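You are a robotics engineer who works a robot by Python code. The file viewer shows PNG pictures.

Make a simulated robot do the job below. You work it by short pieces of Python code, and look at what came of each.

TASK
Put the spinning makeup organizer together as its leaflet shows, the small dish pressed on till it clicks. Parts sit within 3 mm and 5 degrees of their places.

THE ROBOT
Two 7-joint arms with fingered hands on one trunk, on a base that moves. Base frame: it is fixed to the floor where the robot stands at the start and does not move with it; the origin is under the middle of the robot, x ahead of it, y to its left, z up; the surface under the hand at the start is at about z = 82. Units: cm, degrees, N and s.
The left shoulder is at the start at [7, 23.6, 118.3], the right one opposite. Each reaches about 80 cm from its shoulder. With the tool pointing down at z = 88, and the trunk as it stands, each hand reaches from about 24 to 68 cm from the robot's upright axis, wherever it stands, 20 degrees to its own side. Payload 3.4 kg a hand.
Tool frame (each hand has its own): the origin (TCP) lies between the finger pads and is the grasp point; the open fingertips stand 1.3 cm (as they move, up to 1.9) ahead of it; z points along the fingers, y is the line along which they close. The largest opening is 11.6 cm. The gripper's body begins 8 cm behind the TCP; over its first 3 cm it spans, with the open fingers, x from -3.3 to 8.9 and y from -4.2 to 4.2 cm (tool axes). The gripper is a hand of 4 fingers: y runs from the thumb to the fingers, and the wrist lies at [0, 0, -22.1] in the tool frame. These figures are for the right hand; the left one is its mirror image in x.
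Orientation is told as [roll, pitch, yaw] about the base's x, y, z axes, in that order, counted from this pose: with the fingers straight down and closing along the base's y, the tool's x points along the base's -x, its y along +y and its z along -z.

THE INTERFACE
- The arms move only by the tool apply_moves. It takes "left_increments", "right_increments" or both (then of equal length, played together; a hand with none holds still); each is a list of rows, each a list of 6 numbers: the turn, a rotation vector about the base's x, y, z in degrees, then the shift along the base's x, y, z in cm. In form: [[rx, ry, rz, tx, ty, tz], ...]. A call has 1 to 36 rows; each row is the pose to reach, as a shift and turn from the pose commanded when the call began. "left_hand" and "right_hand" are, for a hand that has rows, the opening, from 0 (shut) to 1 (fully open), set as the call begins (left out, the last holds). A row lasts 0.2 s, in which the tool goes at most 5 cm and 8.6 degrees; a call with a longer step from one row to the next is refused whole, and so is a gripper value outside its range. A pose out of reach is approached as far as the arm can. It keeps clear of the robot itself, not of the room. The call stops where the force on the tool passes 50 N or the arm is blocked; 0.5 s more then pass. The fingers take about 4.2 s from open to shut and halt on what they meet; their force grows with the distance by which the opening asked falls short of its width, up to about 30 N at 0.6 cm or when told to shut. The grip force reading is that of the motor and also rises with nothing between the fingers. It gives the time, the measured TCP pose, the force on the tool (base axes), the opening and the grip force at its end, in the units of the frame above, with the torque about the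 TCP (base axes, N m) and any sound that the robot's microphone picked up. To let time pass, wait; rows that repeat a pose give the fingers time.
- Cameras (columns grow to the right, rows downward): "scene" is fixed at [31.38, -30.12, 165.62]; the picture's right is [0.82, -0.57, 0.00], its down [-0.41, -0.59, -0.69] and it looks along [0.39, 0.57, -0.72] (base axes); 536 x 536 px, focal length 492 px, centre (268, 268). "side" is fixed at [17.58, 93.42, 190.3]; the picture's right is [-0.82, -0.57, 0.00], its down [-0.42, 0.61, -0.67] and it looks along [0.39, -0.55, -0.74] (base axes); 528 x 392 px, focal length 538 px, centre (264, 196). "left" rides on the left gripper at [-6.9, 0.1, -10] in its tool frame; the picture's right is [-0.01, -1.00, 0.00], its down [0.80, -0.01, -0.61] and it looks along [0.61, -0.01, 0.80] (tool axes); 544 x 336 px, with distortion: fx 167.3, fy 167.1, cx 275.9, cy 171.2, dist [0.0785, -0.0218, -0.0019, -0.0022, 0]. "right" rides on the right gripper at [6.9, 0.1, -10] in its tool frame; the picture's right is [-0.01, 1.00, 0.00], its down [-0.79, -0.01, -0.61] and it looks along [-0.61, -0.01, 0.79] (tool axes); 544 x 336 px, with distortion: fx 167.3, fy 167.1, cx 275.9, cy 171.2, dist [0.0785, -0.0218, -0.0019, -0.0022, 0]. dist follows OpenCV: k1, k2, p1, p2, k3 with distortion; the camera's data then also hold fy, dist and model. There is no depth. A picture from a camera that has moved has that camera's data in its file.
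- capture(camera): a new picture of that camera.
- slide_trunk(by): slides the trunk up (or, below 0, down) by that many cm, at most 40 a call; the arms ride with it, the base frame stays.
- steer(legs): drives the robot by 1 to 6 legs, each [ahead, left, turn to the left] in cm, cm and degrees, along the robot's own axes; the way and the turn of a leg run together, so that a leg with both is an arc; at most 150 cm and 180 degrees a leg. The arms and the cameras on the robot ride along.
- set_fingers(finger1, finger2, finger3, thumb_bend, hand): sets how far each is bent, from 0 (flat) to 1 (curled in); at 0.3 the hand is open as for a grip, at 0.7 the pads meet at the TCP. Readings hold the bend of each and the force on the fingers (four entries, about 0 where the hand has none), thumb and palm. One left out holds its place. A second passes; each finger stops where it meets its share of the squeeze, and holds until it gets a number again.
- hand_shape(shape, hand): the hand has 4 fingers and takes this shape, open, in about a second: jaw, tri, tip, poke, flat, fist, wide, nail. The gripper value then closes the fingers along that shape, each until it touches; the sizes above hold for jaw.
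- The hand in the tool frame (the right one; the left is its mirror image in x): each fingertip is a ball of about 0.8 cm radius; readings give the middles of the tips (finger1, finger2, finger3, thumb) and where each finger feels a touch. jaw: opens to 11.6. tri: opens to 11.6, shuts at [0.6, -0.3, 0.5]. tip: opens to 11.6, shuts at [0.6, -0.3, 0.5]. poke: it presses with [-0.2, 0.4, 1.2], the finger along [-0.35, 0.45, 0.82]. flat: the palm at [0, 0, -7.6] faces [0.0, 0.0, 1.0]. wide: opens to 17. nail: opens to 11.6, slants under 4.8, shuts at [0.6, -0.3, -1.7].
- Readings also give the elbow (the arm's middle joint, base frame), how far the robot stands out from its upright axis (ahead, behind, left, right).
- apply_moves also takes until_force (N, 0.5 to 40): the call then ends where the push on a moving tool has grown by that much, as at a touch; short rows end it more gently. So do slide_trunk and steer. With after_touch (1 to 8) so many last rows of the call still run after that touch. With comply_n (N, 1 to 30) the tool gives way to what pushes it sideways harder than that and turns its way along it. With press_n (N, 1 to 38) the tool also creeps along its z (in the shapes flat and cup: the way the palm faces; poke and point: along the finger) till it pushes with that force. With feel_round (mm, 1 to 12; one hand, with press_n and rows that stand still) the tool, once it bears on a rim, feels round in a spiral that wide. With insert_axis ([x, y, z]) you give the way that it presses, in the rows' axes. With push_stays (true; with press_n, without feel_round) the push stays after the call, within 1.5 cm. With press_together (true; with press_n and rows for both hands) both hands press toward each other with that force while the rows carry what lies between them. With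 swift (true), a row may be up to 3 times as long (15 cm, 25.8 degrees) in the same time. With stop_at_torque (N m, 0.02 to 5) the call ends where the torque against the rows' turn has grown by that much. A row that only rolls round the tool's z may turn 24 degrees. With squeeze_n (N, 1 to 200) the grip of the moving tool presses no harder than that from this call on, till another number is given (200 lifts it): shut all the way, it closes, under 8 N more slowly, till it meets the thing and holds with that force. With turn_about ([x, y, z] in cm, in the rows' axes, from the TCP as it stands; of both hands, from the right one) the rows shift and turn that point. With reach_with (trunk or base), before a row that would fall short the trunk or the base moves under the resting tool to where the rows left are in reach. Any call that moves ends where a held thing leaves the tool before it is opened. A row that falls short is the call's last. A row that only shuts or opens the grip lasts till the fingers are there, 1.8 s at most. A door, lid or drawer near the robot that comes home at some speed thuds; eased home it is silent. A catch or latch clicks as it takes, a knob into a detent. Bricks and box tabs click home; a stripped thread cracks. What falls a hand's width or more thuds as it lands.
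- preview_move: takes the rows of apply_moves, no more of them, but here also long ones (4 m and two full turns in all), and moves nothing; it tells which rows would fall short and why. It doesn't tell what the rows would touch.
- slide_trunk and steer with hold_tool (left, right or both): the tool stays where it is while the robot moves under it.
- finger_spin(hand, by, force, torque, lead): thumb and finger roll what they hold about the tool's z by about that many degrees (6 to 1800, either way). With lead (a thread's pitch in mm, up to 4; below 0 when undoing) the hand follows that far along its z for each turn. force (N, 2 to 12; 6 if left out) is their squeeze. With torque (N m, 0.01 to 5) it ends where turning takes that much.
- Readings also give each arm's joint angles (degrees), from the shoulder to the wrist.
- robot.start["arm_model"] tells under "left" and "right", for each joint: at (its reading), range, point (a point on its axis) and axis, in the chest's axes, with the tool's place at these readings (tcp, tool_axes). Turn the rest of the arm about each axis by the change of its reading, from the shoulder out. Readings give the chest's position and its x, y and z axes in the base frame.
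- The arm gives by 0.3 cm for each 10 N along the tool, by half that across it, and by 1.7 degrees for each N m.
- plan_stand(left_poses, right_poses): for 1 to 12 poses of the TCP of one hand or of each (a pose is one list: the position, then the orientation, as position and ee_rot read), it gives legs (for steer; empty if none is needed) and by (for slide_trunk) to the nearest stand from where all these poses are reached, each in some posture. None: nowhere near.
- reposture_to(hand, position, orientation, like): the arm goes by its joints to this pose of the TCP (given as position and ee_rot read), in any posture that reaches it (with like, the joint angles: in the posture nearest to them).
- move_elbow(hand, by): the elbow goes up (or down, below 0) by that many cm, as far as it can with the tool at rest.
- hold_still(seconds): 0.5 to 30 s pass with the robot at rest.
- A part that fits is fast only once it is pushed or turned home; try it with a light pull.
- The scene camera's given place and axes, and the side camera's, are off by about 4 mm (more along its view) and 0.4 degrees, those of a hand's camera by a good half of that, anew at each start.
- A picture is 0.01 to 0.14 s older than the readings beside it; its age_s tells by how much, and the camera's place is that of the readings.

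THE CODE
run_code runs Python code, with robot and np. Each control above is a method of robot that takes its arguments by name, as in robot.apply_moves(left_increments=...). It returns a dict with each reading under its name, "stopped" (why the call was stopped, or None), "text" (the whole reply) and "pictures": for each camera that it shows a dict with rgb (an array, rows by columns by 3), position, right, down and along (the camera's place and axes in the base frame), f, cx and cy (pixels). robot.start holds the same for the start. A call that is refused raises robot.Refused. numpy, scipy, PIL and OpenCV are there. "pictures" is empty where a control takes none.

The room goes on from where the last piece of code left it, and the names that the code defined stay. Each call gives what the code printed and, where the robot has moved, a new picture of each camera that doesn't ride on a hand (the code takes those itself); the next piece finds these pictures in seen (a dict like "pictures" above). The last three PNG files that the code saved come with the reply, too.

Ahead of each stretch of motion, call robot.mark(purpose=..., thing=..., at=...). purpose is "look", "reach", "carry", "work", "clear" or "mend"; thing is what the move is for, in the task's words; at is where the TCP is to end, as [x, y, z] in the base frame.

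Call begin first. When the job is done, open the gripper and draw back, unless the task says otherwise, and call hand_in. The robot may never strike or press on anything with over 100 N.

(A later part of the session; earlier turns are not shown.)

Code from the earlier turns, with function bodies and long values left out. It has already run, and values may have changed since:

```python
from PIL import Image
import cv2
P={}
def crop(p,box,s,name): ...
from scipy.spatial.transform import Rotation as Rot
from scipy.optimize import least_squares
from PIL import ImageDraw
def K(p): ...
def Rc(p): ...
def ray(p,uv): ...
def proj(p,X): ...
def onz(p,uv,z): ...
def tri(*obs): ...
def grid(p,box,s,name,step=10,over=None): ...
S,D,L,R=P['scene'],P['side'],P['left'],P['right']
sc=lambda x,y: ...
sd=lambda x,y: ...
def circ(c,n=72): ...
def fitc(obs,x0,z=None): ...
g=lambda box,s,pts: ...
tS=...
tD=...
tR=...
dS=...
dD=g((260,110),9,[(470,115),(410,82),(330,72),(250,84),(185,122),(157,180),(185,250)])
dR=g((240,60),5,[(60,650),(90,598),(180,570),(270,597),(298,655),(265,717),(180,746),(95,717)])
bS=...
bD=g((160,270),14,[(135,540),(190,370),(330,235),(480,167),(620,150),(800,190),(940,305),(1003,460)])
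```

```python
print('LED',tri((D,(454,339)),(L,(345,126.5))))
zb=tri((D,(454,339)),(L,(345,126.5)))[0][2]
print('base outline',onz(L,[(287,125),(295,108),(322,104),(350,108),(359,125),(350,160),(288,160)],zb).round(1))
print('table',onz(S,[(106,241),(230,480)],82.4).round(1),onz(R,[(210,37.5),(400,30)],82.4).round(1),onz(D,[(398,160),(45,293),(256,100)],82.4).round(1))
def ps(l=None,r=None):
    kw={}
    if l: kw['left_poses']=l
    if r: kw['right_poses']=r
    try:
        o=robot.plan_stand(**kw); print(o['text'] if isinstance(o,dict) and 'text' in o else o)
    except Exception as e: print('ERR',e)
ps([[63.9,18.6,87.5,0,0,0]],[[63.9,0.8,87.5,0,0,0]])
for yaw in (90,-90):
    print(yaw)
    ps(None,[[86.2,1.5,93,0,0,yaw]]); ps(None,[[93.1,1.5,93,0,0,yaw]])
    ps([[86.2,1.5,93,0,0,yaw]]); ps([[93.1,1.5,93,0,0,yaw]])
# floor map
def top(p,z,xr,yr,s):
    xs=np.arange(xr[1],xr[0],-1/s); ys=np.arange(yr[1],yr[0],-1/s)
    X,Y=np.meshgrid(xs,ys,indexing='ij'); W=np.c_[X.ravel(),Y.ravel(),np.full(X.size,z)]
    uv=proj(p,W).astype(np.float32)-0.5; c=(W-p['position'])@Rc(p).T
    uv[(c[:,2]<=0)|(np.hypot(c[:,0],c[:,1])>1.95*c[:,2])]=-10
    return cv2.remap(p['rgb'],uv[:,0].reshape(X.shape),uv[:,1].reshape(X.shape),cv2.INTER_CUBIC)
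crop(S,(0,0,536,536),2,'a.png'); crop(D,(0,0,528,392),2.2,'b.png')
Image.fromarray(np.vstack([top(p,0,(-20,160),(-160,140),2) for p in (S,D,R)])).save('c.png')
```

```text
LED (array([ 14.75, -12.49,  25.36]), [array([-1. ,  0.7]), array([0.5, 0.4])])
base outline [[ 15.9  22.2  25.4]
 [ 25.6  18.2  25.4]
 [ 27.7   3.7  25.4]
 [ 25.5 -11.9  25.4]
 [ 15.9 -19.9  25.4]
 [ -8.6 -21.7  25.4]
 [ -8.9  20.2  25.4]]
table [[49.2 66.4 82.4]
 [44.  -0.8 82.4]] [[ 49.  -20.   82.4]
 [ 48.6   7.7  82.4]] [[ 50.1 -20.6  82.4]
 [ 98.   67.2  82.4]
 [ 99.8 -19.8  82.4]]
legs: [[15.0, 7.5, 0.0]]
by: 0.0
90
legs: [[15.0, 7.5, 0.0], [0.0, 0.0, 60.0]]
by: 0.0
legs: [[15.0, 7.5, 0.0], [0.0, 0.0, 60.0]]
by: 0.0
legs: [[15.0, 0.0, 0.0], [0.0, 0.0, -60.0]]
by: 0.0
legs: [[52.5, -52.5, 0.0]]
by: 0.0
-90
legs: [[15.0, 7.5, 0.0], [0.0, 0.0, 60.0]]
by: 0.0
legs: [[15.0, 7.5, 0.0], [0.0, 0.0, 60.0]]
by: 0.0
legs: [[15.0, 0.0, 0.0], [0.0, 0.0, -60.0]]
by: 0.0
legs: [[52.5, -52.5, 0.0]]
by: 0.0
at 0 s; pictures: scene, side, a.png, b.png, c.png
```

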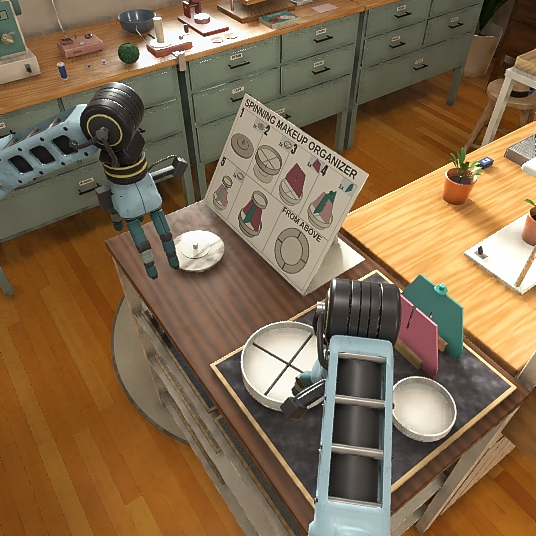

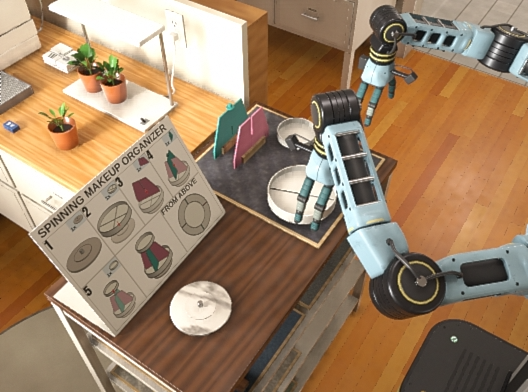

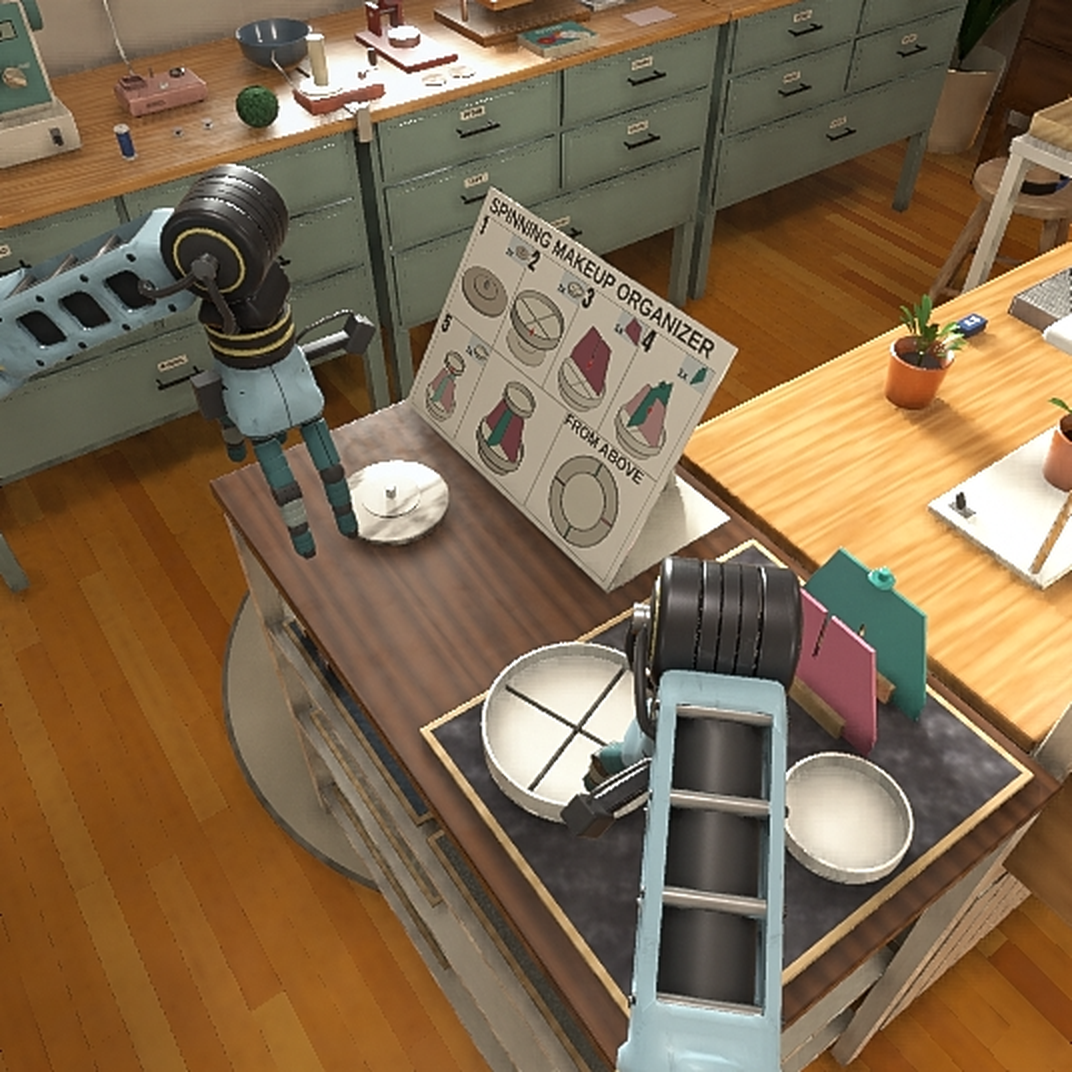

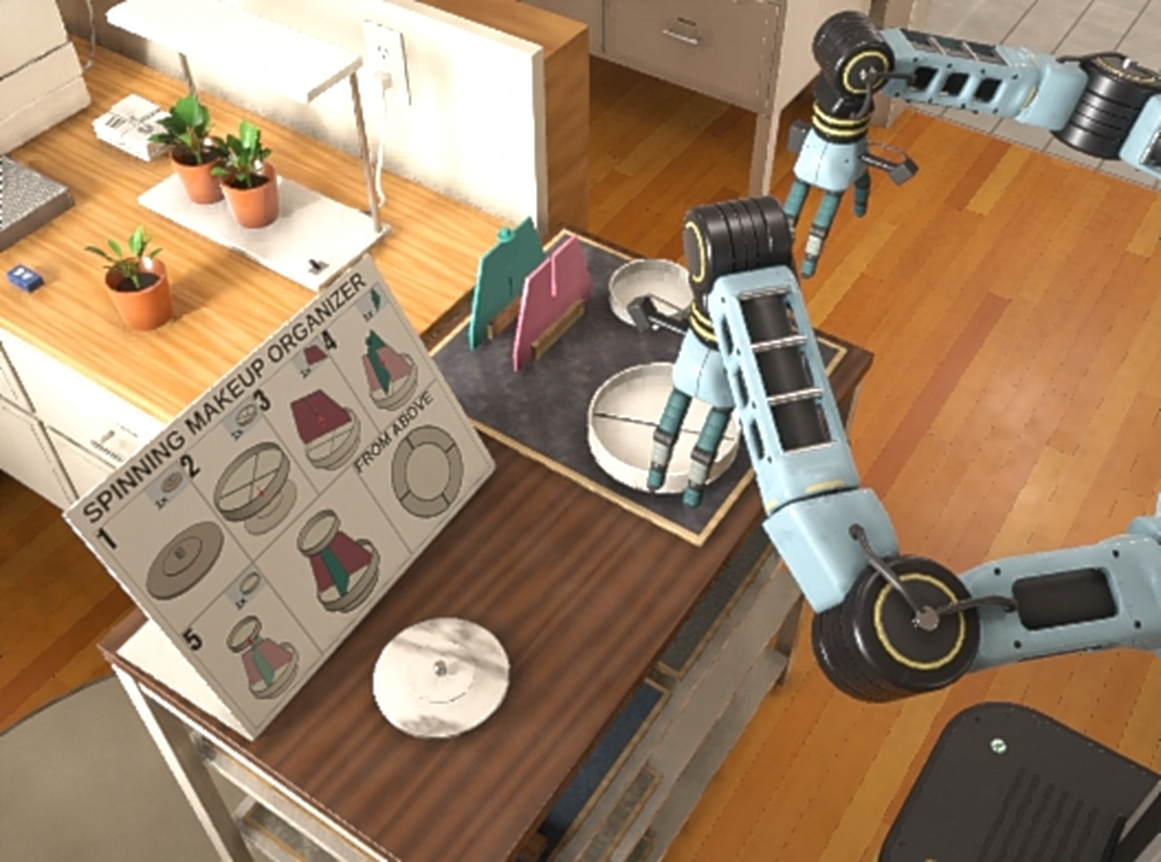

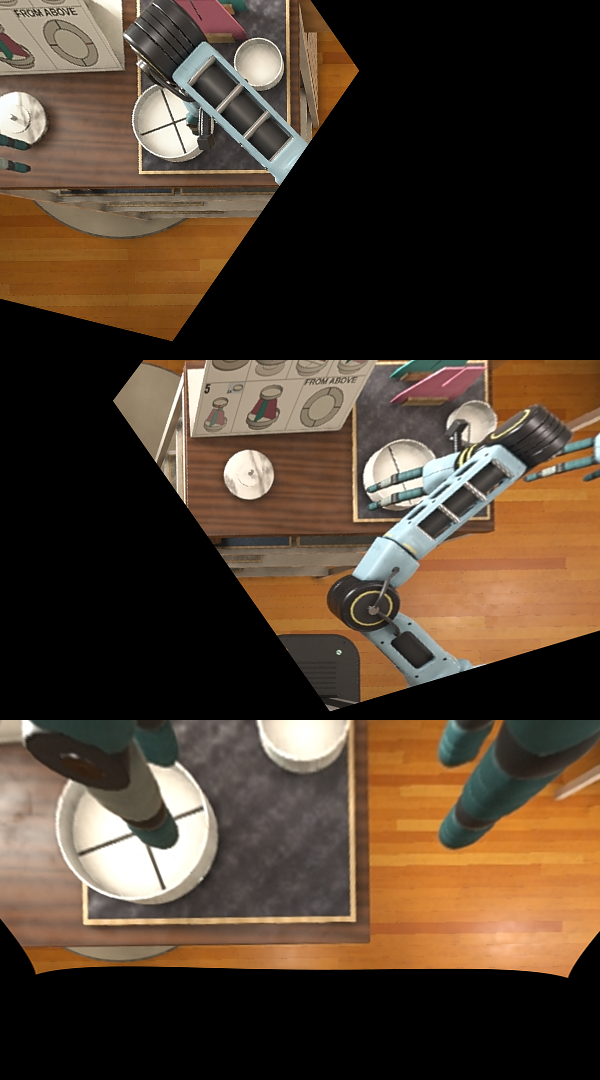

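```python
AM=robot.start['arm_model']
R0=np.diag([-1.,1,-1])
def Rtool(rpy): return Rot.from_euler('xyz',rpy,degrees=True).as_matrix()@R0
def fk(h,q):
    m=AM[h]; T=np.eye(4); pts=[]
    for i in range(7):
        a=np.array(m['axis'][i]);a/=np.linalg.norm(a);p=np.array(m['point'][i])
        pts.append(T[:3,:3]@p+T[:3,3])
        Rr=Rot.from_rotvec(a*np.radians(q[i]-m['at'][i])).as_matrix();M=np.eye(4);M[:3,:3]=Rr;M[:3,3]=p-Rr@p;T=T@M
    return T[:3,:3]@m['tcp']+T[:3,3],T[:3,:3]@np.array(m['tool_axes']).T,np.array(pts)
def ik(h,pos,rpy,stand,q0=None,cz=118.3):
    Rb=Rot.from_euler('z',stand[2],degrees=True).as_matrix();o=np.array([stand[0],stand[1],cz])+Rb@[0.32,0,0]
    p=Rb.T@(np.array(pos)-o);Rt=Rb.T@Rtool(rpy);rg=np.array(AM[h]['range'])
    q0=np.clip(np.array(AM[h]['at'] if q0 is None else q0,float),rg[:,0]+1,rg[:,1]-1)
    def f(q):
        a,b,_=fk(h,q);return np.r_[a-p,30*Rot.from_matrix(b@Rt.T).as_rotvec(),0.002*(q-q0)]
    s=least_squares(f,q0,bounds=(rg[:,0],rg[:,1]));pts=fk(h,s.x)[2]@Rb.T+o
    return s.x.round(0),round(float(np.linalg.norm(s.fun[:6])),2),pts[3].round(0)
print('rug',onz(S,[(112,340),(118,375),(145,417),(186,444),(122,297)],0).round(1).tolist())
for st in [(16,30,0),(18,30,0)]:
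    print(st)
    for h,p in [('left',[63.9,18.6,88]),('left',[65.5,58.7,89]),('right',[63.9,.8,88]),('right',[65.5,40.9,89])]:
        print(h,p,ik(h,p,[0,0,0],st))
for st in [(16,20,55)]:
    for p,y in [([86.2,1.5,93],90),([93.1,1.5,93],90),([93.1,1.5,108],90),([65.5,49.8,98],110),([65.5,49.8,114],110),([65.5,49.8,114],200),([65.5,49.8,114],20),([78,-10.5,86],90)]:
        print(p,y,ik('right',p,[0,0,y],st,[89,19,-71,67,-98,100,40]))
ps([[63.9,18.6,88,0,0,0],[65.5,58.7,89,0,0,0]],[[63.9,0.8,88,0,0,0],[65.5,40.9,89,0,0,0]])
```

```text
rug [[46.2, 103.9, 0.0], [41.7, 87.0, 0.0], [42.9, 64.9, 0.0], [50.3, 47.5, 0.0], [58.8, 123.4, 0.0]]
(16, 30, 0)
left [63.9, 18.6, 88] (array([  76.,  -13.,  -85.,   52., -106.,   87.,  -26.]), 0.0, array([ 48.,  45., 112.]))
left [65.5, 58.7, 89] (array([  71.,   56.,  -78.,   94., -100.,   87.,  -53.]), 0.0, array([ 40.,  75., 113.]))
right [63.9, 0.8, 88] (array([  69.,   59.,  -78.,   98., -101.,   86.,  128.]), 0.0, array([ 38., -16., 113.]))
right [65.5, 40.9, 89] (array([  76.,  -15.,  -82.,   46., -108.,   89.,  150.]), 0.0, array([ 48.,  16., 113.]))
(18, 30, 0)
left [63.9, 18.6, 88] (array([  75.,  -10.,  -85.,   59., -106.,   89.,  -21.]), 0.0, array([ 51.,  46., 112.]))
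left [65.5, 58.7, 89] (array([  71.,   60.,  -79.,  100., -100.,   86.,  -50.]), 0.0, array([ 40.,  76., 114.]))
right [63.9, 0.8, 88] (array([  69.,   63.,  -79.,  104., -101.,   85.,  131.]), 0.0, array([ 39., -17., 113.]))
right [65.5, 40.9, 89] (array([  75.,  -11.,  -82.,   55., -108.,   90.,  155.]), 0.0, array([ 50.,  14., 112.]))
[86.2, 1.5, 93] 90 (array([ 85., 109., -93.,  79., -87.,  83.,  25.]), 0.0, array([ 58.,  -9., 119.]))
[93.1, 1.5, 93] 90 (array([ 77.,  92., -86.,  49., -84.,  84.,  12.]), 0.0, array([ 63.,  -2., 118.]))
[93.1, 1.5, 108] 90 (array([  99.,   85.,  -66.,   42., -115.,  111.,    7.]), 0.0, array([ 64.,   1., 120.]))
[65.5, 49.8, 98] 110 (array([ 79.,  44., -72.,  87., -98., 100.,  76.]), 0.0, array([ 66.,  20., 115.]))
[65.5, 49.8, 114] 110 (array([100.,  38., -72.,  75., -88., 115.,  74.]), 0.0, array([ 64.,  22., 123.]))
[65.5, 49.8, 114] 200 (array([100.,  38., -72.,  75., -88., 115., -16.]), 0.0, array([ 64.,  22., 123.]))
[65.5, 49.8, 114] 20 (array([100.,  38., -72.,  75., -88., 115., 164.]), 0.0, array([ 64.,  22., 123.]))
[78, -10.5, 86] 90 (array([  88.,  130., -108.,   87.,  -88.,   71.,   12.]), 0.0, array([ 49., -14., 118.]))
legs: None
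by: None
at 0 s; pictures: scene, side
```

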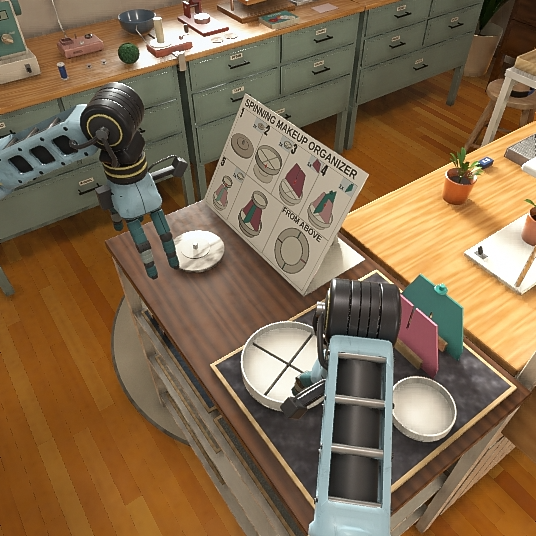

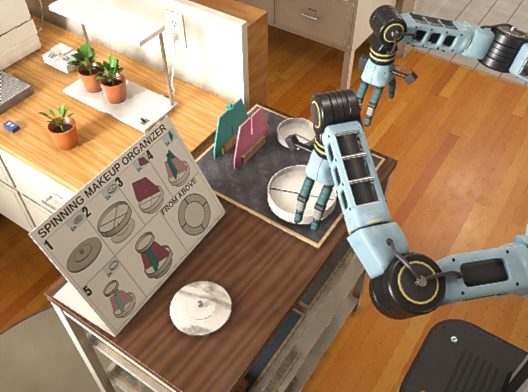

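```python
LOG=[dict(tag='start',pics=P,r=robot.start)]
def show(r,hands=('left','right')):
    print('t',r['time_s'],'stopped',r['stopped'],'base',r.get('robot x, y, heading'),{k:v for k,v in r.items() if 'sound' in k or 'heard' in k})
    for h in hands:
        print(' ',h,*[f"{k}={np.round(r[h+'_'+k],2).tolist()}" for k in ['position','ee_rot','force','torque','width','finger_force']])
def snap(tag,cams=('scene','side','left','right')):
    pics={}
    for c in cams:
        r=robot.capture(camera=c); pics[c]=r['pictures'][c]
    LOG.append(dict(tag=tag,pics=pics,r=r)); return pics,r
robot.mark(purpose='reach',thing='large tray of the organizer',at=[63.9,0.8,88])
r=robot.steer(legs=[[15,10,0]]); show(r)
Q,r=snap('standA'); print(r['text'])
crop(Q['left'],(0,0,544,336),2.2,'a.png');crop(Q['right'],(0,0,544,336),2.2,'b.png')
```

```text
t 2.0 stopped None base [14.65, 9.85, -0.0] {}
  left position=[62.73, 38.81, 111.07] ee_rot=[-0.1, 0.2, -0.1] force=[0.6, 0.0, 0.2] torque=[0.01, 0.01, 0.01] width=11.61 finger_force=0.1
  right position=[70.95, -0.53, 105.15] ee_rot=[-0.2, 0.2, 0.0] force=[0.3, -0.3, 0.2] torque=[-0.03, 0.0, 0.01] width=11.61 finger_force=0.1
taken
at 2 s; pictures: scene, side, a.png, b.png
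```

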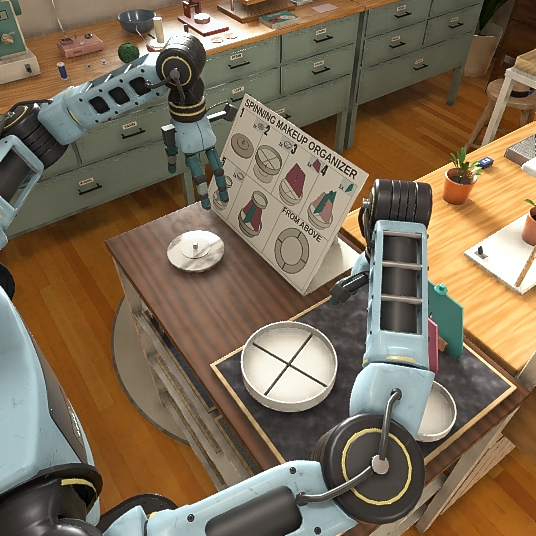

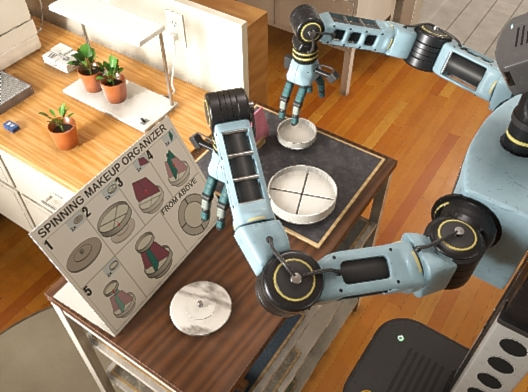

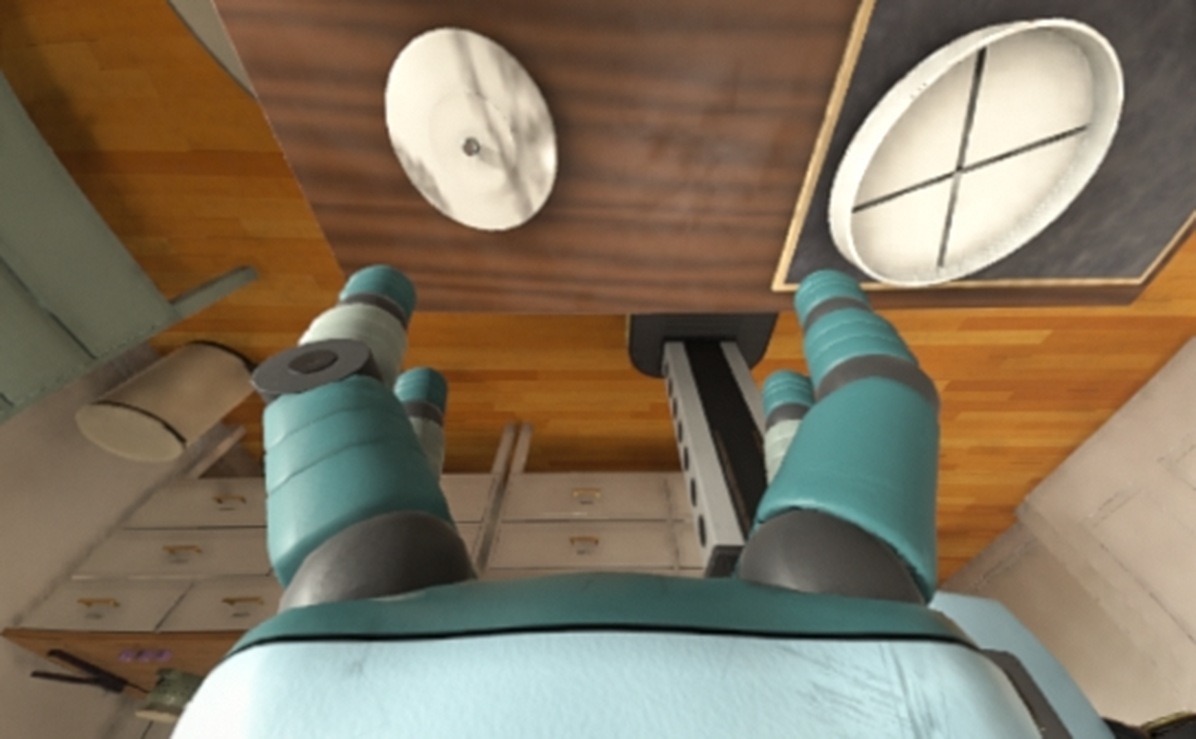

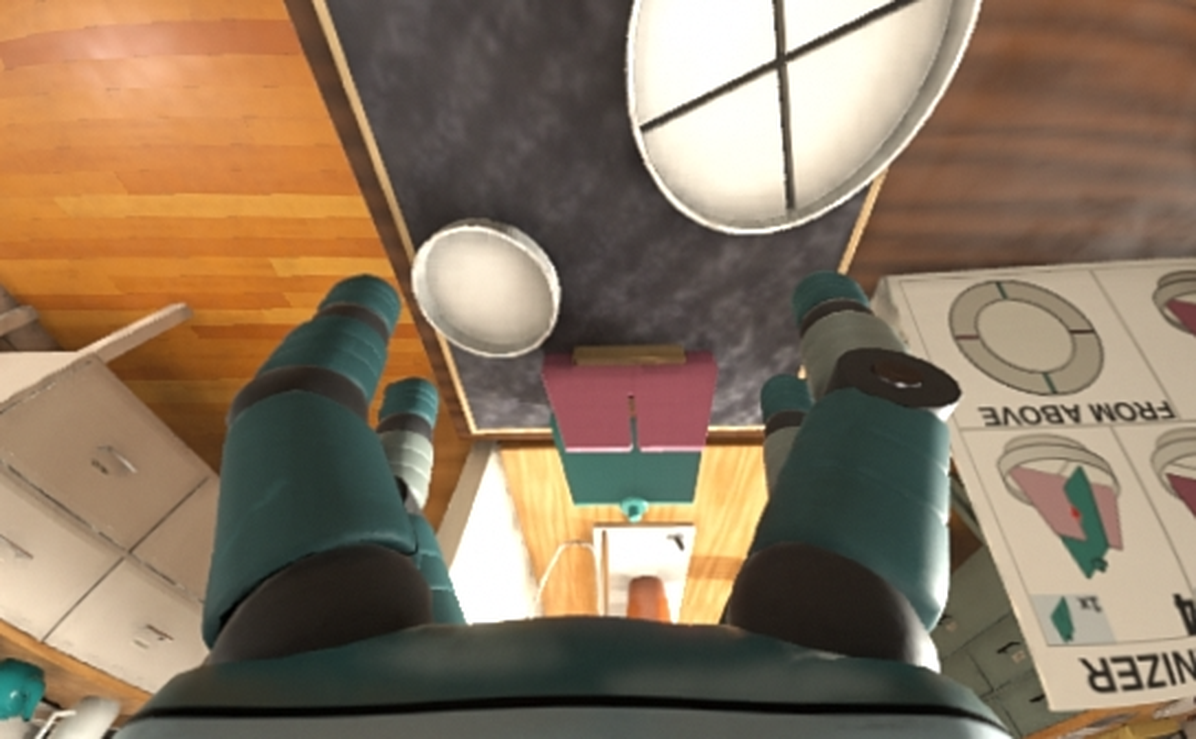

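```python
def multi(items,name,s=6):
    ims=[]
    for it in items:
        p,box=it[:2]; grid(p,box,it[3] if len(it)>3 else s,'/tmp/_t.png',over=it[2] if len(it)>2 else None); ims.append(Image.open('/tmp/_t.png').copy())
    W=sum(i.width for i in ims);H=max(i.height for i in ims);o=Image.new('RGB',(W,H));x=0
    for i in ims:o.paste(i,(x,0));x+=i.width
    o.save(name)
multi([(Q['scene'],(235,315,345,420),None,7),(Q['side'],(260,155,345,230),None,9)],'a.png')
multi([(Q['left'],(370,0,520,140)),(Q['right'],(280,0,450,120))],'b.png',5)
def tips(r,h):
    return np.array(r[h+'_fingertips'])@Rtool(r[h+'_ee_rot']).T+r[h+'_position']
multi([(Q['scene'],(160,150,240,215),tips(r,'left')),(Q['side'],(190,180,240,240),tips(r,'left')),(Q['side'],(270,70,330,130),tips(r,'right'))],'c.png',8)
```

```text
Traceback (most recent call last):
  File "code9", line 13, in <module>
    multi([(Q['scene'],(160,150,240,215),tips(r,'left')),(Q['side'],(190,180,240,240),tips(r,'left')),(Q['side'],(270,70,330,130),tips(r,'right'))],'c.png',8)
                                         ~~~~^^^^^^^^^^
  File "code9", line 12, in tips
    return np.array(r[h+'_fingertips'])@Rtool(r[h+'_ee_rot']).T+r[h+'_position']
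                    ~^^^^^^^^^^^^^^^^^
KeyError: 'left_fingertips'
at 2 s; pictures: a.png, _t.png, b.png
```

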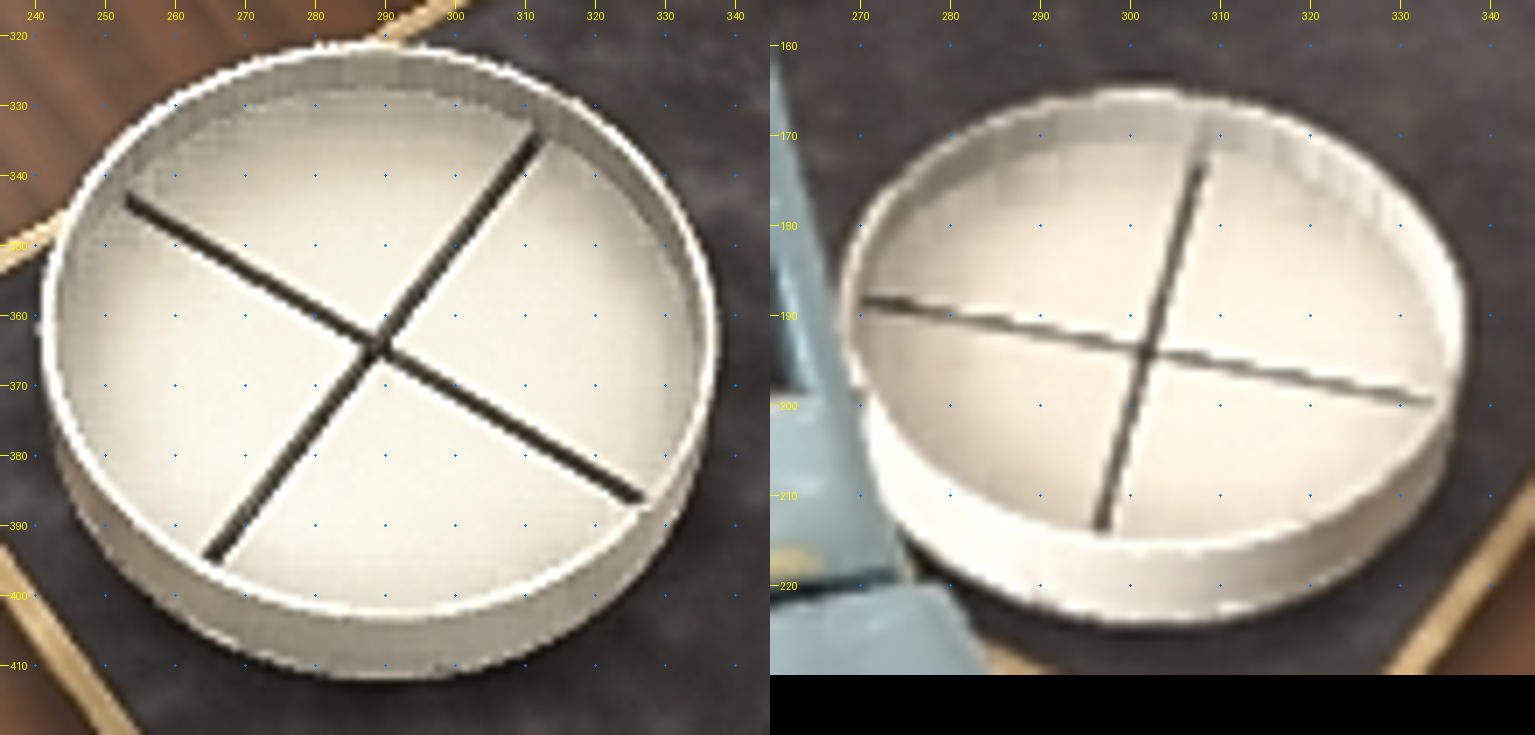

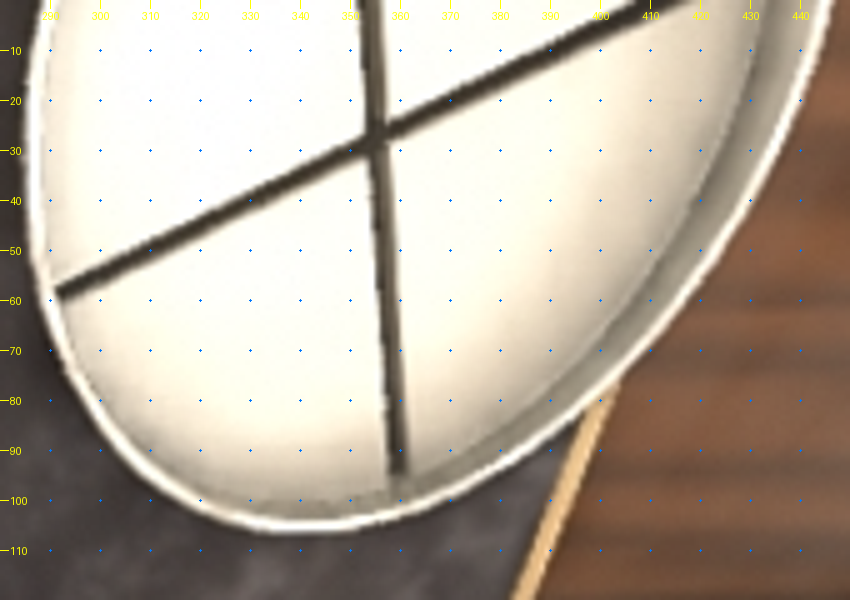

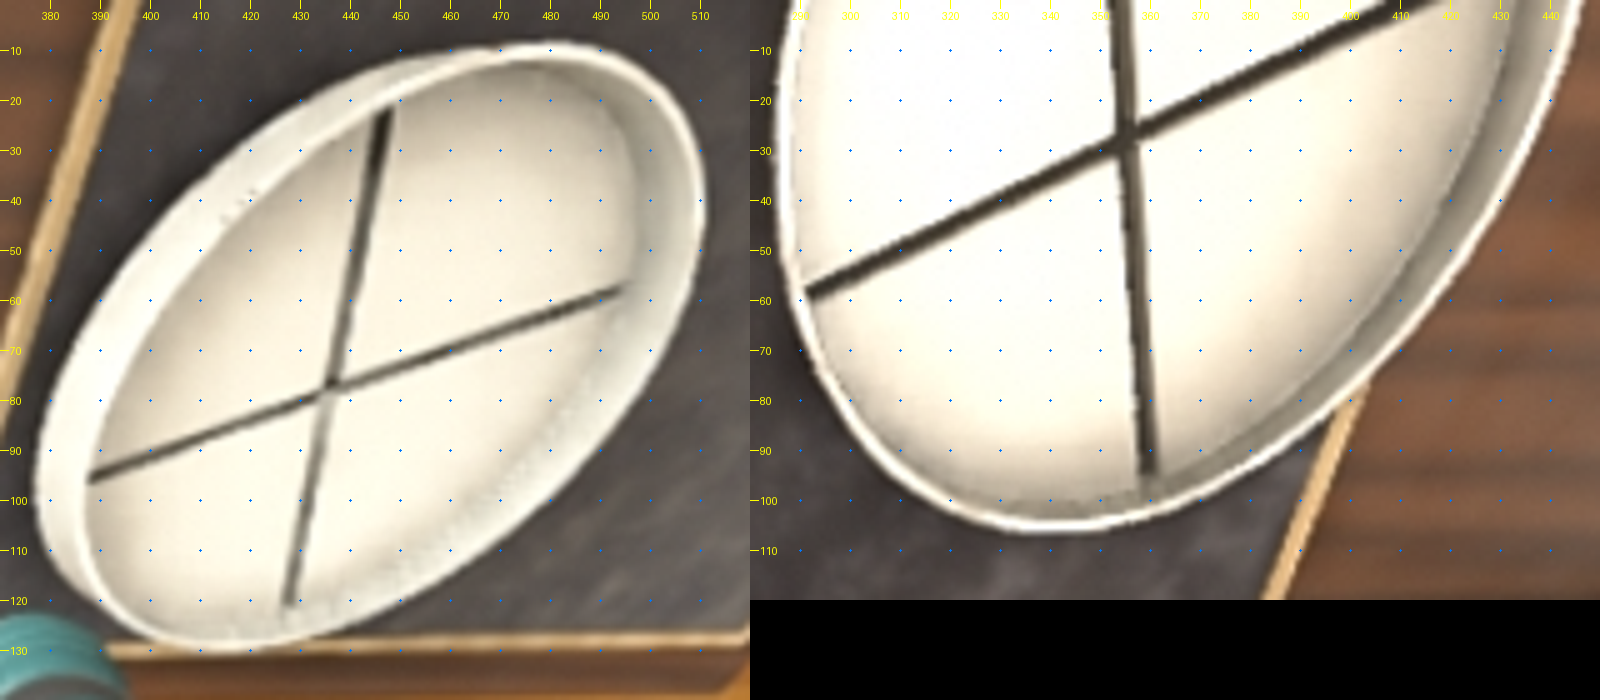

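```python
print(r.keys())
from scipy.ndimage import map_coordinates, gaussian_filter1d
import io
def gridim(p,box,s,over=None,pts=None,step=10):
    im=Image.fromarray(p['rgb']).crop(box); im=im.resize((int(im.width*s),int(im.height*s)),Image.BICUBIC); d=ImageDraw.Draw(im)
    if s<4: step=20 if s>=2 else 50
    for u in range((box[0]//step+1)*step,box[2],step): d.line([((u-box[0])*s,0),((u-box[0])*s,8)],fill=(255,255,0)); d.text(((u-box[0])*s-8,10),str(u),fill=(255,255,0))
    for v in range((box[1]//step+1)*step,box[3],step): d.line([(0,(v-box[1])*s),(8,(v-box[1])*s)],fill=(255,255,0)); d.text((10,(v-box[1])*s-5),str(v),fill=(255,255,0))
    for arr,col in ((None if over is None else pj(p,np.array(over).reshape(-1,3)),(255,0,0)),(pts,(0,255,0))):
        if arr is not None:
            for uv in np.array(arr).reshape(-1,2):
                x,y=(uv[0]-box[0])*s,(uv[1]-box[1])*s
                if abs(x)<1e4 and abs(y)<1e4: d.ellipse([x-1,y-1,x+1,y+1],fill=col)
    return im
def row(ims,name):
    o=Image.new('RGB',(sum(i.width for i in ims),max(i.height for i in ims)));x=0
    for i in ims:o.paste(i,(x,0));x+=i.width
    o.save(name)
def pj(p,X):
    M=p['M'] if 'M' in p else Rc(p)
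    c=(X-p['position'])@M.T; z=np.maximum(c[:,2],1e-3); x=c[:,0]/z;y=c[:,1]/z
    if 'dist' in p:
        k1,k2,p1,p2,_=p['dist'];r2=x*x+y*y;rr=np.minimum(r2,4.0);k=1+k1*rr+k2*rr*rr
        ok=r2<6
        x,y=x*k+ok*(2*p1*x*y+p2*(r2+2*x*x)),y*k+ok*(p1*(r2+2*y*y)+2*p2*x*y)
    return np.c_[p['f']*x+p['cx'],p.get('fy',p['f'])*y+p['cy']]
PV={};PR={}
def par(n,v,s):
    PV[n]=np.array(v,float);PR[n]=(np.array(v,float),np.array(s,float)*np.ones(len(v)))
for c in ('scene','side'): par(c,[0]*6,[.3,.3,.5,.3,.3,.3]); par(c+'_b',[0],[.3])
for c in ('left','right'): par(c,[0]*6,[.17,.17,.25,.25,.25,.2]); par(c+'_b',[0],[.3])
def cam(i,c,V=None):
    V=V or PV; p=dict(LOG[i]['pics'][c]); 
    if 'M0' not in LOG[i]['pics'][c]: LOG[i]['pics'][c]['M0']=Rc(p)
    M=LOG[i]['pics'][c]['M0']; d=V[c]+V.get(f'{c}{i%len(LOG)}',0)
    p['position']=p['position']+d[:3]@M; M=cv2.Rodrigues(np.radians(d[3:]))[0]@M
    p['M']=M;p['right'],p['down'],p['along']=M; return p
def cylsil(n):
    def f(V,p,t):
        cx,cy,zt,R_,zb=V[n][:5];a=t*2*np.pi;nn=np.c_[np.cos(a),np.sin(a)];xy=np.array([cx,cy])+R_*nn
        vis=((p['position'][:2]-xy)*nn).sum(1)>0
        return np.c_[xy,np.where(vis,zb,zt)]
    return f
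def groove(n,k):
    def f(V,p,t):
        v=V[n];a=np.radians(v[6]+90*k);s=(t*2-1)*7.3
        return np.c_[v[0]+s*np.cos(a),v[1]+s*np.sin(a),np.full(len(t),v[5])]
    return f
def matl(k):
    def f(V,p,t):
        cx,cy,z,w,h,a=V['mat'];a=np.radians(a);s=(t*2-1)*.93;o=np.ones(len(t))
        u,v=[(-w*o,h*s),(w*s,h*o),(w*o,-h*s),(-w*s,-h*o)][k]
        return np.c_[cx+u*np.cos(a)-v*np.sin(a),cy+u*np.sin(a)+v*np.cos(a),z*o]
    return f
par('tray',[63.9,9.7,87.9,9.1,85,86.3,20.3],5);par('base',[65.46,49.8,83.8,6.9,82.8],[5,5,5,5,.5]);par('dish',[78.1,-10.45,86.7,5.85,84.5],5)
par('mat',[74.8,1.5,83,22.3,18.5,0],5)
FE={'tray':cylsil('tray'),'base':cylsil('base'),'dish':cylsil('dish'),'g0':groove('tray',0),'g1':groove('tray',1)}
FE['basetop']=lambda V,p,t:np.c_[V['base'][0]+V['base'][3]*np.cos(t*2*np.pi),V['base'][1]+V['base'][3]*np.sin(t*2*np.pi),np.full(len(t),V['base'][2])]
for k in range(4):FE[f'm{k}']=matl(k)
OB={}
def detect(i,c,fn,kind,w=3,n=60,keep=None,chan=None,thr=25,wt=1.):
    i%=len(LOG);p=cam(i,c);t=(np.arange(n)+.5)/n;X=FE[fn](PV,p,t);uv=pj(p,X);tg=pj(p,FE[fn](PV,p,t+1e-5))-uv
    tg/=np.linalg.norm(tg,axis=1)[:,None]+1e-15;nr=np.c_[tg[:,1],-tg[:,0]]
    if kind in('sil','silD'):
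        nr*=np.sign(((uv-pj(p,X.mean(0)[None]))*nr).sum(1))[:,None]
    rgb=p['rgb'].astype(float);g=rgb.mean(2) if chan is None else chan(rgb);H,W=g.shape
    s=np.arange(-w-4,w+4.01,.1);T=[];U=[];N=[]
    for j in range(n):
        if not(2<uv[j,0]<W-2 and 2<uv[j,1]<H-2):continue
        if keep is not None and not keep(uv[j],X[j]):continue
        pr=np.mean([map_coordinates(g,[uv[j,1]+s*nr[j,1]+o*tg[j,1]-.5,uv[j,0]+s*nr[j,0]+o*tg[j,0]-.5],order=1,mode='nearest') for o in(-1,-.5,0,.5,1)],0)
        d=gaussian_filter1d(pr,4,order=1)*10;m=np.abs(s)<=w
        if kind in('sil','silD','edge','edge+','edge-'):
            e=-d if kind in('sil','edge-') else d if kind in('silD','edge+') else np.abs(d)
            k=np.argmax(np.where(m,e,-1e9))
            if e[k]<thr or abs(s[k])>w-.15:continue
            sl=slice(max(k-10,0),k+11);ww=np.maximum(e[sl]-.4*e[k],0);o=(s[sl]*ww).sum()/ww.sum()
        else:
            e=d if kind=='bright' else -d;best=(0,)
            for wd in range(8,56):
                sc_=np.minimum(e[:-wd],-e[wd:]);mid=(s[:-wd]+s[wd:])/2;sc_=np.where(np.abs(mid)<=w,sc_+.3*(e[:-wd]-e[wd:]),-1);k=np.argmax(sc_)
                if sc_[k]>best[0]:best=(sc_[k],mid[k],min(e[k],-e[k+wd]))
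            if best[0]==0 or best[2]<thr*.6 or abs(best[1])>w-.15:continue
            o=best[1]
        T.append(t[j]);U.append(uv[j]+o*nr[j]);N.append(nr[j])
    OB.pop((i,c,fn),None)
    if len(T)>3:
        OB[(i,c,fn)]=(np.array(T),np.array(U),np.array(N),wt)
        if c in('left','right') and f'{c}{i}' not in PV: par(f'{c}{i}',[0]*6,[.04]*3+[.08]*3)
    return len(T)
def res(k,V,cache=None):
    i,c,fn=k;T,U,N,wt=OB[k]
    if cache is not None:
        if (i,c) not in cache:cache[(i,c)]=cam(i,c,V)
        p=cache[(i,c)]
    else:p=cam(i,c,V)
    return ((pj(p,FE[fn](V,p,T))-U)*N).sum(1)
def solve(names=None,keys=None,sig=.6,out=True):
    names=names or list(PV);keys=keys or list(OB);x0=np.concatenate([PV[n] for n in names]);ix=np.cumsum([0]+[len(PV[n]) for n in names])
    def un(x):
        V=dict(PV);V.update({n:x[ix[j]:ix[j+1]] for j,n in enumerate(names)});return V
    def f(x):
        V=un(x);ca={};o=[]
        for k in keys:
            e=res(k,V,ca);o.append(OB[k][3]*np.sign(e)*np.sqrt(np.log1p((e/sig)**2))*sig/.6)
        return np.concatenate(o+[(V[n]-PR[n][0])/PR[n][1] for n in names])
    s=least_squares(f,x0,max_nfev=25);PV.update(un(s.x));sd_=np.sqrt(np.diag(np.linalg.pinv(s.jac.T@s.jac)))
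    if out:
        for j,n in enumerate(names):
            if out is True or n in out: print(n,PV[n].round(2).tolist(),'+-',sd_[ix[j]:ix[j+1]].round(2).tolist())
def rep(keys=None):
    for k in keys or OB:
        e=res(k,PV);print(k,len(e),'med',round(float(np.median(e)),2),'mad',round(float(np.median(np.abs(e))),2),end=' | ')
    print()
def view(i,c,box=None,s=2,extra=None):
    i%=len(LOG);p=cam(i,c);ks=[k for k in OB if k[:2]==(i,c)];box=box or (0,0,p['rgb'].shape[1],p['rgb'].shape[0])
    ov=[FE[k[2]](PV,p,OB[k][0]) for k in ks]+([] if extra is None else [np.array(extra).reshape(-1,3)])
    return gridim(p,box,s,np.vstack(ov) if ov else None,np.vstack([OB[k][1] for k in ks]) if ks else None)
def det01(w):
    for i,c in[(0,'scene'),(0,'side'),(0,'left'),(0,'right'),(1,'scene'),(1,'side'),(1,'left'),(1,'right')]:
        ww=w if c in('left','right') else min(w,2.5)
        if i==1 or c in('left','right'):
            for k in range(4):detect(i,c,f'm{k}','bright',ww,24,thr=35)
            detect(i,c,'tray','sil',ww,thr=30)
            for k in(0,1):detect(i,c,f'g{k}','dark',ww,20)
        if (i,c) in[(0,'scene'),(1,'side'),(0,'right'),(1,'right')]:detect(i,c,'dish','sil',ww,40)
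        if (i,c) in[(1,'side'),(1,'left')]:detect(i,c,'base','sil',ww,50)
        if (i,c)==(1,'scene'):detect(i,c,'basetop','sil',ww,50)
import time;t0=time.time()
det01(5);solve(sig=2,out=False);det01(2.5);solve(out=False);det01(1.5);solve(sig=.3);rep();print(time.time()-t0)
row([view(1,'left',(150,0,544,150),3.5)],'a.png');row([view(1,'right',(130,0,470,220),4)],'b.png');row([view(1,'scene',(150,210,360,430),4),view(1,'side',(150,100,400,345),3.6)],'c.png')
```

```text
dict_keys(['stopped', 'text', 'taken', 'pictures'])
scene [-0.01, 0.06, -0.15, 0.18, 0.22, 0.04] +- [0.21, 0.21, 0.22, 0.12, 0.12, 0.12]
scene_b [-0.0] +- [0.3]
side [0.14, 0.09, 0.21, 0.21, -0.14, -0.17] +- [0.25, 0.23, 0.32, 0.09, 0.11, 0.12]
side_b [0.0] +- [0.3]
left [0.05, 0.15, 0.06, 0.22, -0.03, -0.02] +- [0.13, 0.14, 0.15, 0.16, 0.13, 0.11]
left_b [0.0] +- [0.3]
right [0.1, 0.12, 0.36, -0.03, 0.04, 0.06] +- [0.13, 0.13, 0.15, 0.13, 0.12, 0.11]
right_b [0.0] +- [0.3]
tray [63.3, 9.82, 87.66, 8.99, 84.46, 85.9, 20.72] +- [0.14, 0.13, 0.17, 0.03, 0.17, 0.16, 0.16]
base [64.97, 49.9, 83.24, 6.9, 83.11] +- [0.16, 0.16, 0.18, 0.03, 0.22]
dish [77.77, -10.44, 86.26, 5.8, 84.03] +- [0.16, 0.15, 0.19, 0.03, 0.19]
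mat [74.45, 1.47, 82.78, 22.12, 18.62, 0.73] +- [0.17, 0.14, 0.18, 0.07, 0.05, 0.11]
left0 [0.01, 0.01, 0.0, 0.03, -0.02, -0.04] +- [0.04, 0.04, 0.04, 0.07, 0.07, 0.07]
right0 [0.03, -0.03, 0.01, -0.07, -0.05, 0.01] +- [0.04, 0.04, 0.04, 0.07, 0.07, 0.07]
left1 [-0.01, -0.01, -0.0, -0.01, 0.02, 0.04] +- [0.04, 0.04, 0.04, 0.07, 0.07, 0.07]
right1 [-0.03, 0.04, 0.0, 0.06, 0.06, 0.0] +- [0.04, 0.04, 0.04, 0.07, 0.07, 0.07]
(0, 'scene', 'dish') 34 med 0.07 mad 0.12 | (0, 'left', 'm0') 24 med 0.06 mad 0.14 | (0, 'left', 'tray') 15 med -0.02 mad 0.06 | (0, 'right', 'm0') 24 med -0.06 mad 0.08 | (0, 'right', 'm2') 6 med 0.27 mad 0.27 | (0, 'right', 'm3') 21 med -0.03 mad 0.08 | (0, 'right', 'tray') 43 med -0.05 mad 0.13 | (0, 'right', 'g0') 7 med 0.05 mad 0.1 | (0, 'right', 'g1') 13 med 0.09 mad 0.09 | (0, 'right', 'dish') 37 med -0.05 mad 0.12 | (1, 'scene', 'm0') 15 med -0.01 mad 0.03 | (1, 'scene', 'm1') 10 med 0.05 mad 0.05 | (1, 'scene', 'm2') 10 med -0.06 mad 0.06 | (1, 'scene', 'm3') 15 med 0.07 mad 0.11 | (1, 'scene', 'tray') 58 med -0.0 mad 0.07 | (1, 'scene', 'g0') 20 med -0.04 mad 0.04 | (1, 'scene', 'g1') 20 med 0.03 mad 0.05 | (1, 'scene', 'basetop') 50 med 0.04 mad 0.13 | (1, 'side', 'm0') 24 med 0.04 mad 0.04 | (1, 'side', 'm1') 6 med -0.13 mad 0.18 | (1, 'side', 'm2') 4 med 0.53 mad 0.53 | (1, 'side', 'm3') 20 med -0.04 mad 0.07 | (1, 'side', 'tray') 56 med -0.04 mad 0.09 | (1, 'side', 'g0') 20 med -0.09 mad 0.09 | (1, 'side', 'g1') 20 med -0.01 mad 0.04 | (1, 'side', 'dish') 37 med 0.05 mad 0.12 | (1, 'side', 'base') 50 med -0.08 mad 0.15 | (1, 'left', 'm0') 16 med -0.07 mad 0.11 | (1, 'left', 'm1') 12 med -0.02 mad 0.11 | (1, 'left', 'tray') 60 med 0.03 mad 0.08 | (1, 'left', 'g0') 19 med 0.04 mad 0.11 | (1, 'left', 'g1') 19 med 0.14 mad 0.14 | (1, 'left', 'base')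 50 med 0.0 mad 0.09 | (1, 'right', 'm1') 6 med 0.02 mad 0.08 | (1, 'right', 'm2') 11 med -0.07 mad 0.12 | (1, 'right', 'm3') 16 med 0.05 mad 0.05 | (1, 'right', 'tray') 35 med 0.1 mad 0.13 | (1, 'right', 'g0') 13 med -0.08 mad 0.18 | (1, 'right', 'g1') 18 med -0.01 mad 0.08 | (1, 'right', 'dish') 36 med -0.04 mad 0.09 | 
7.2508368492126465
at 2 s; pictures: a.png, b.png, c.png
```

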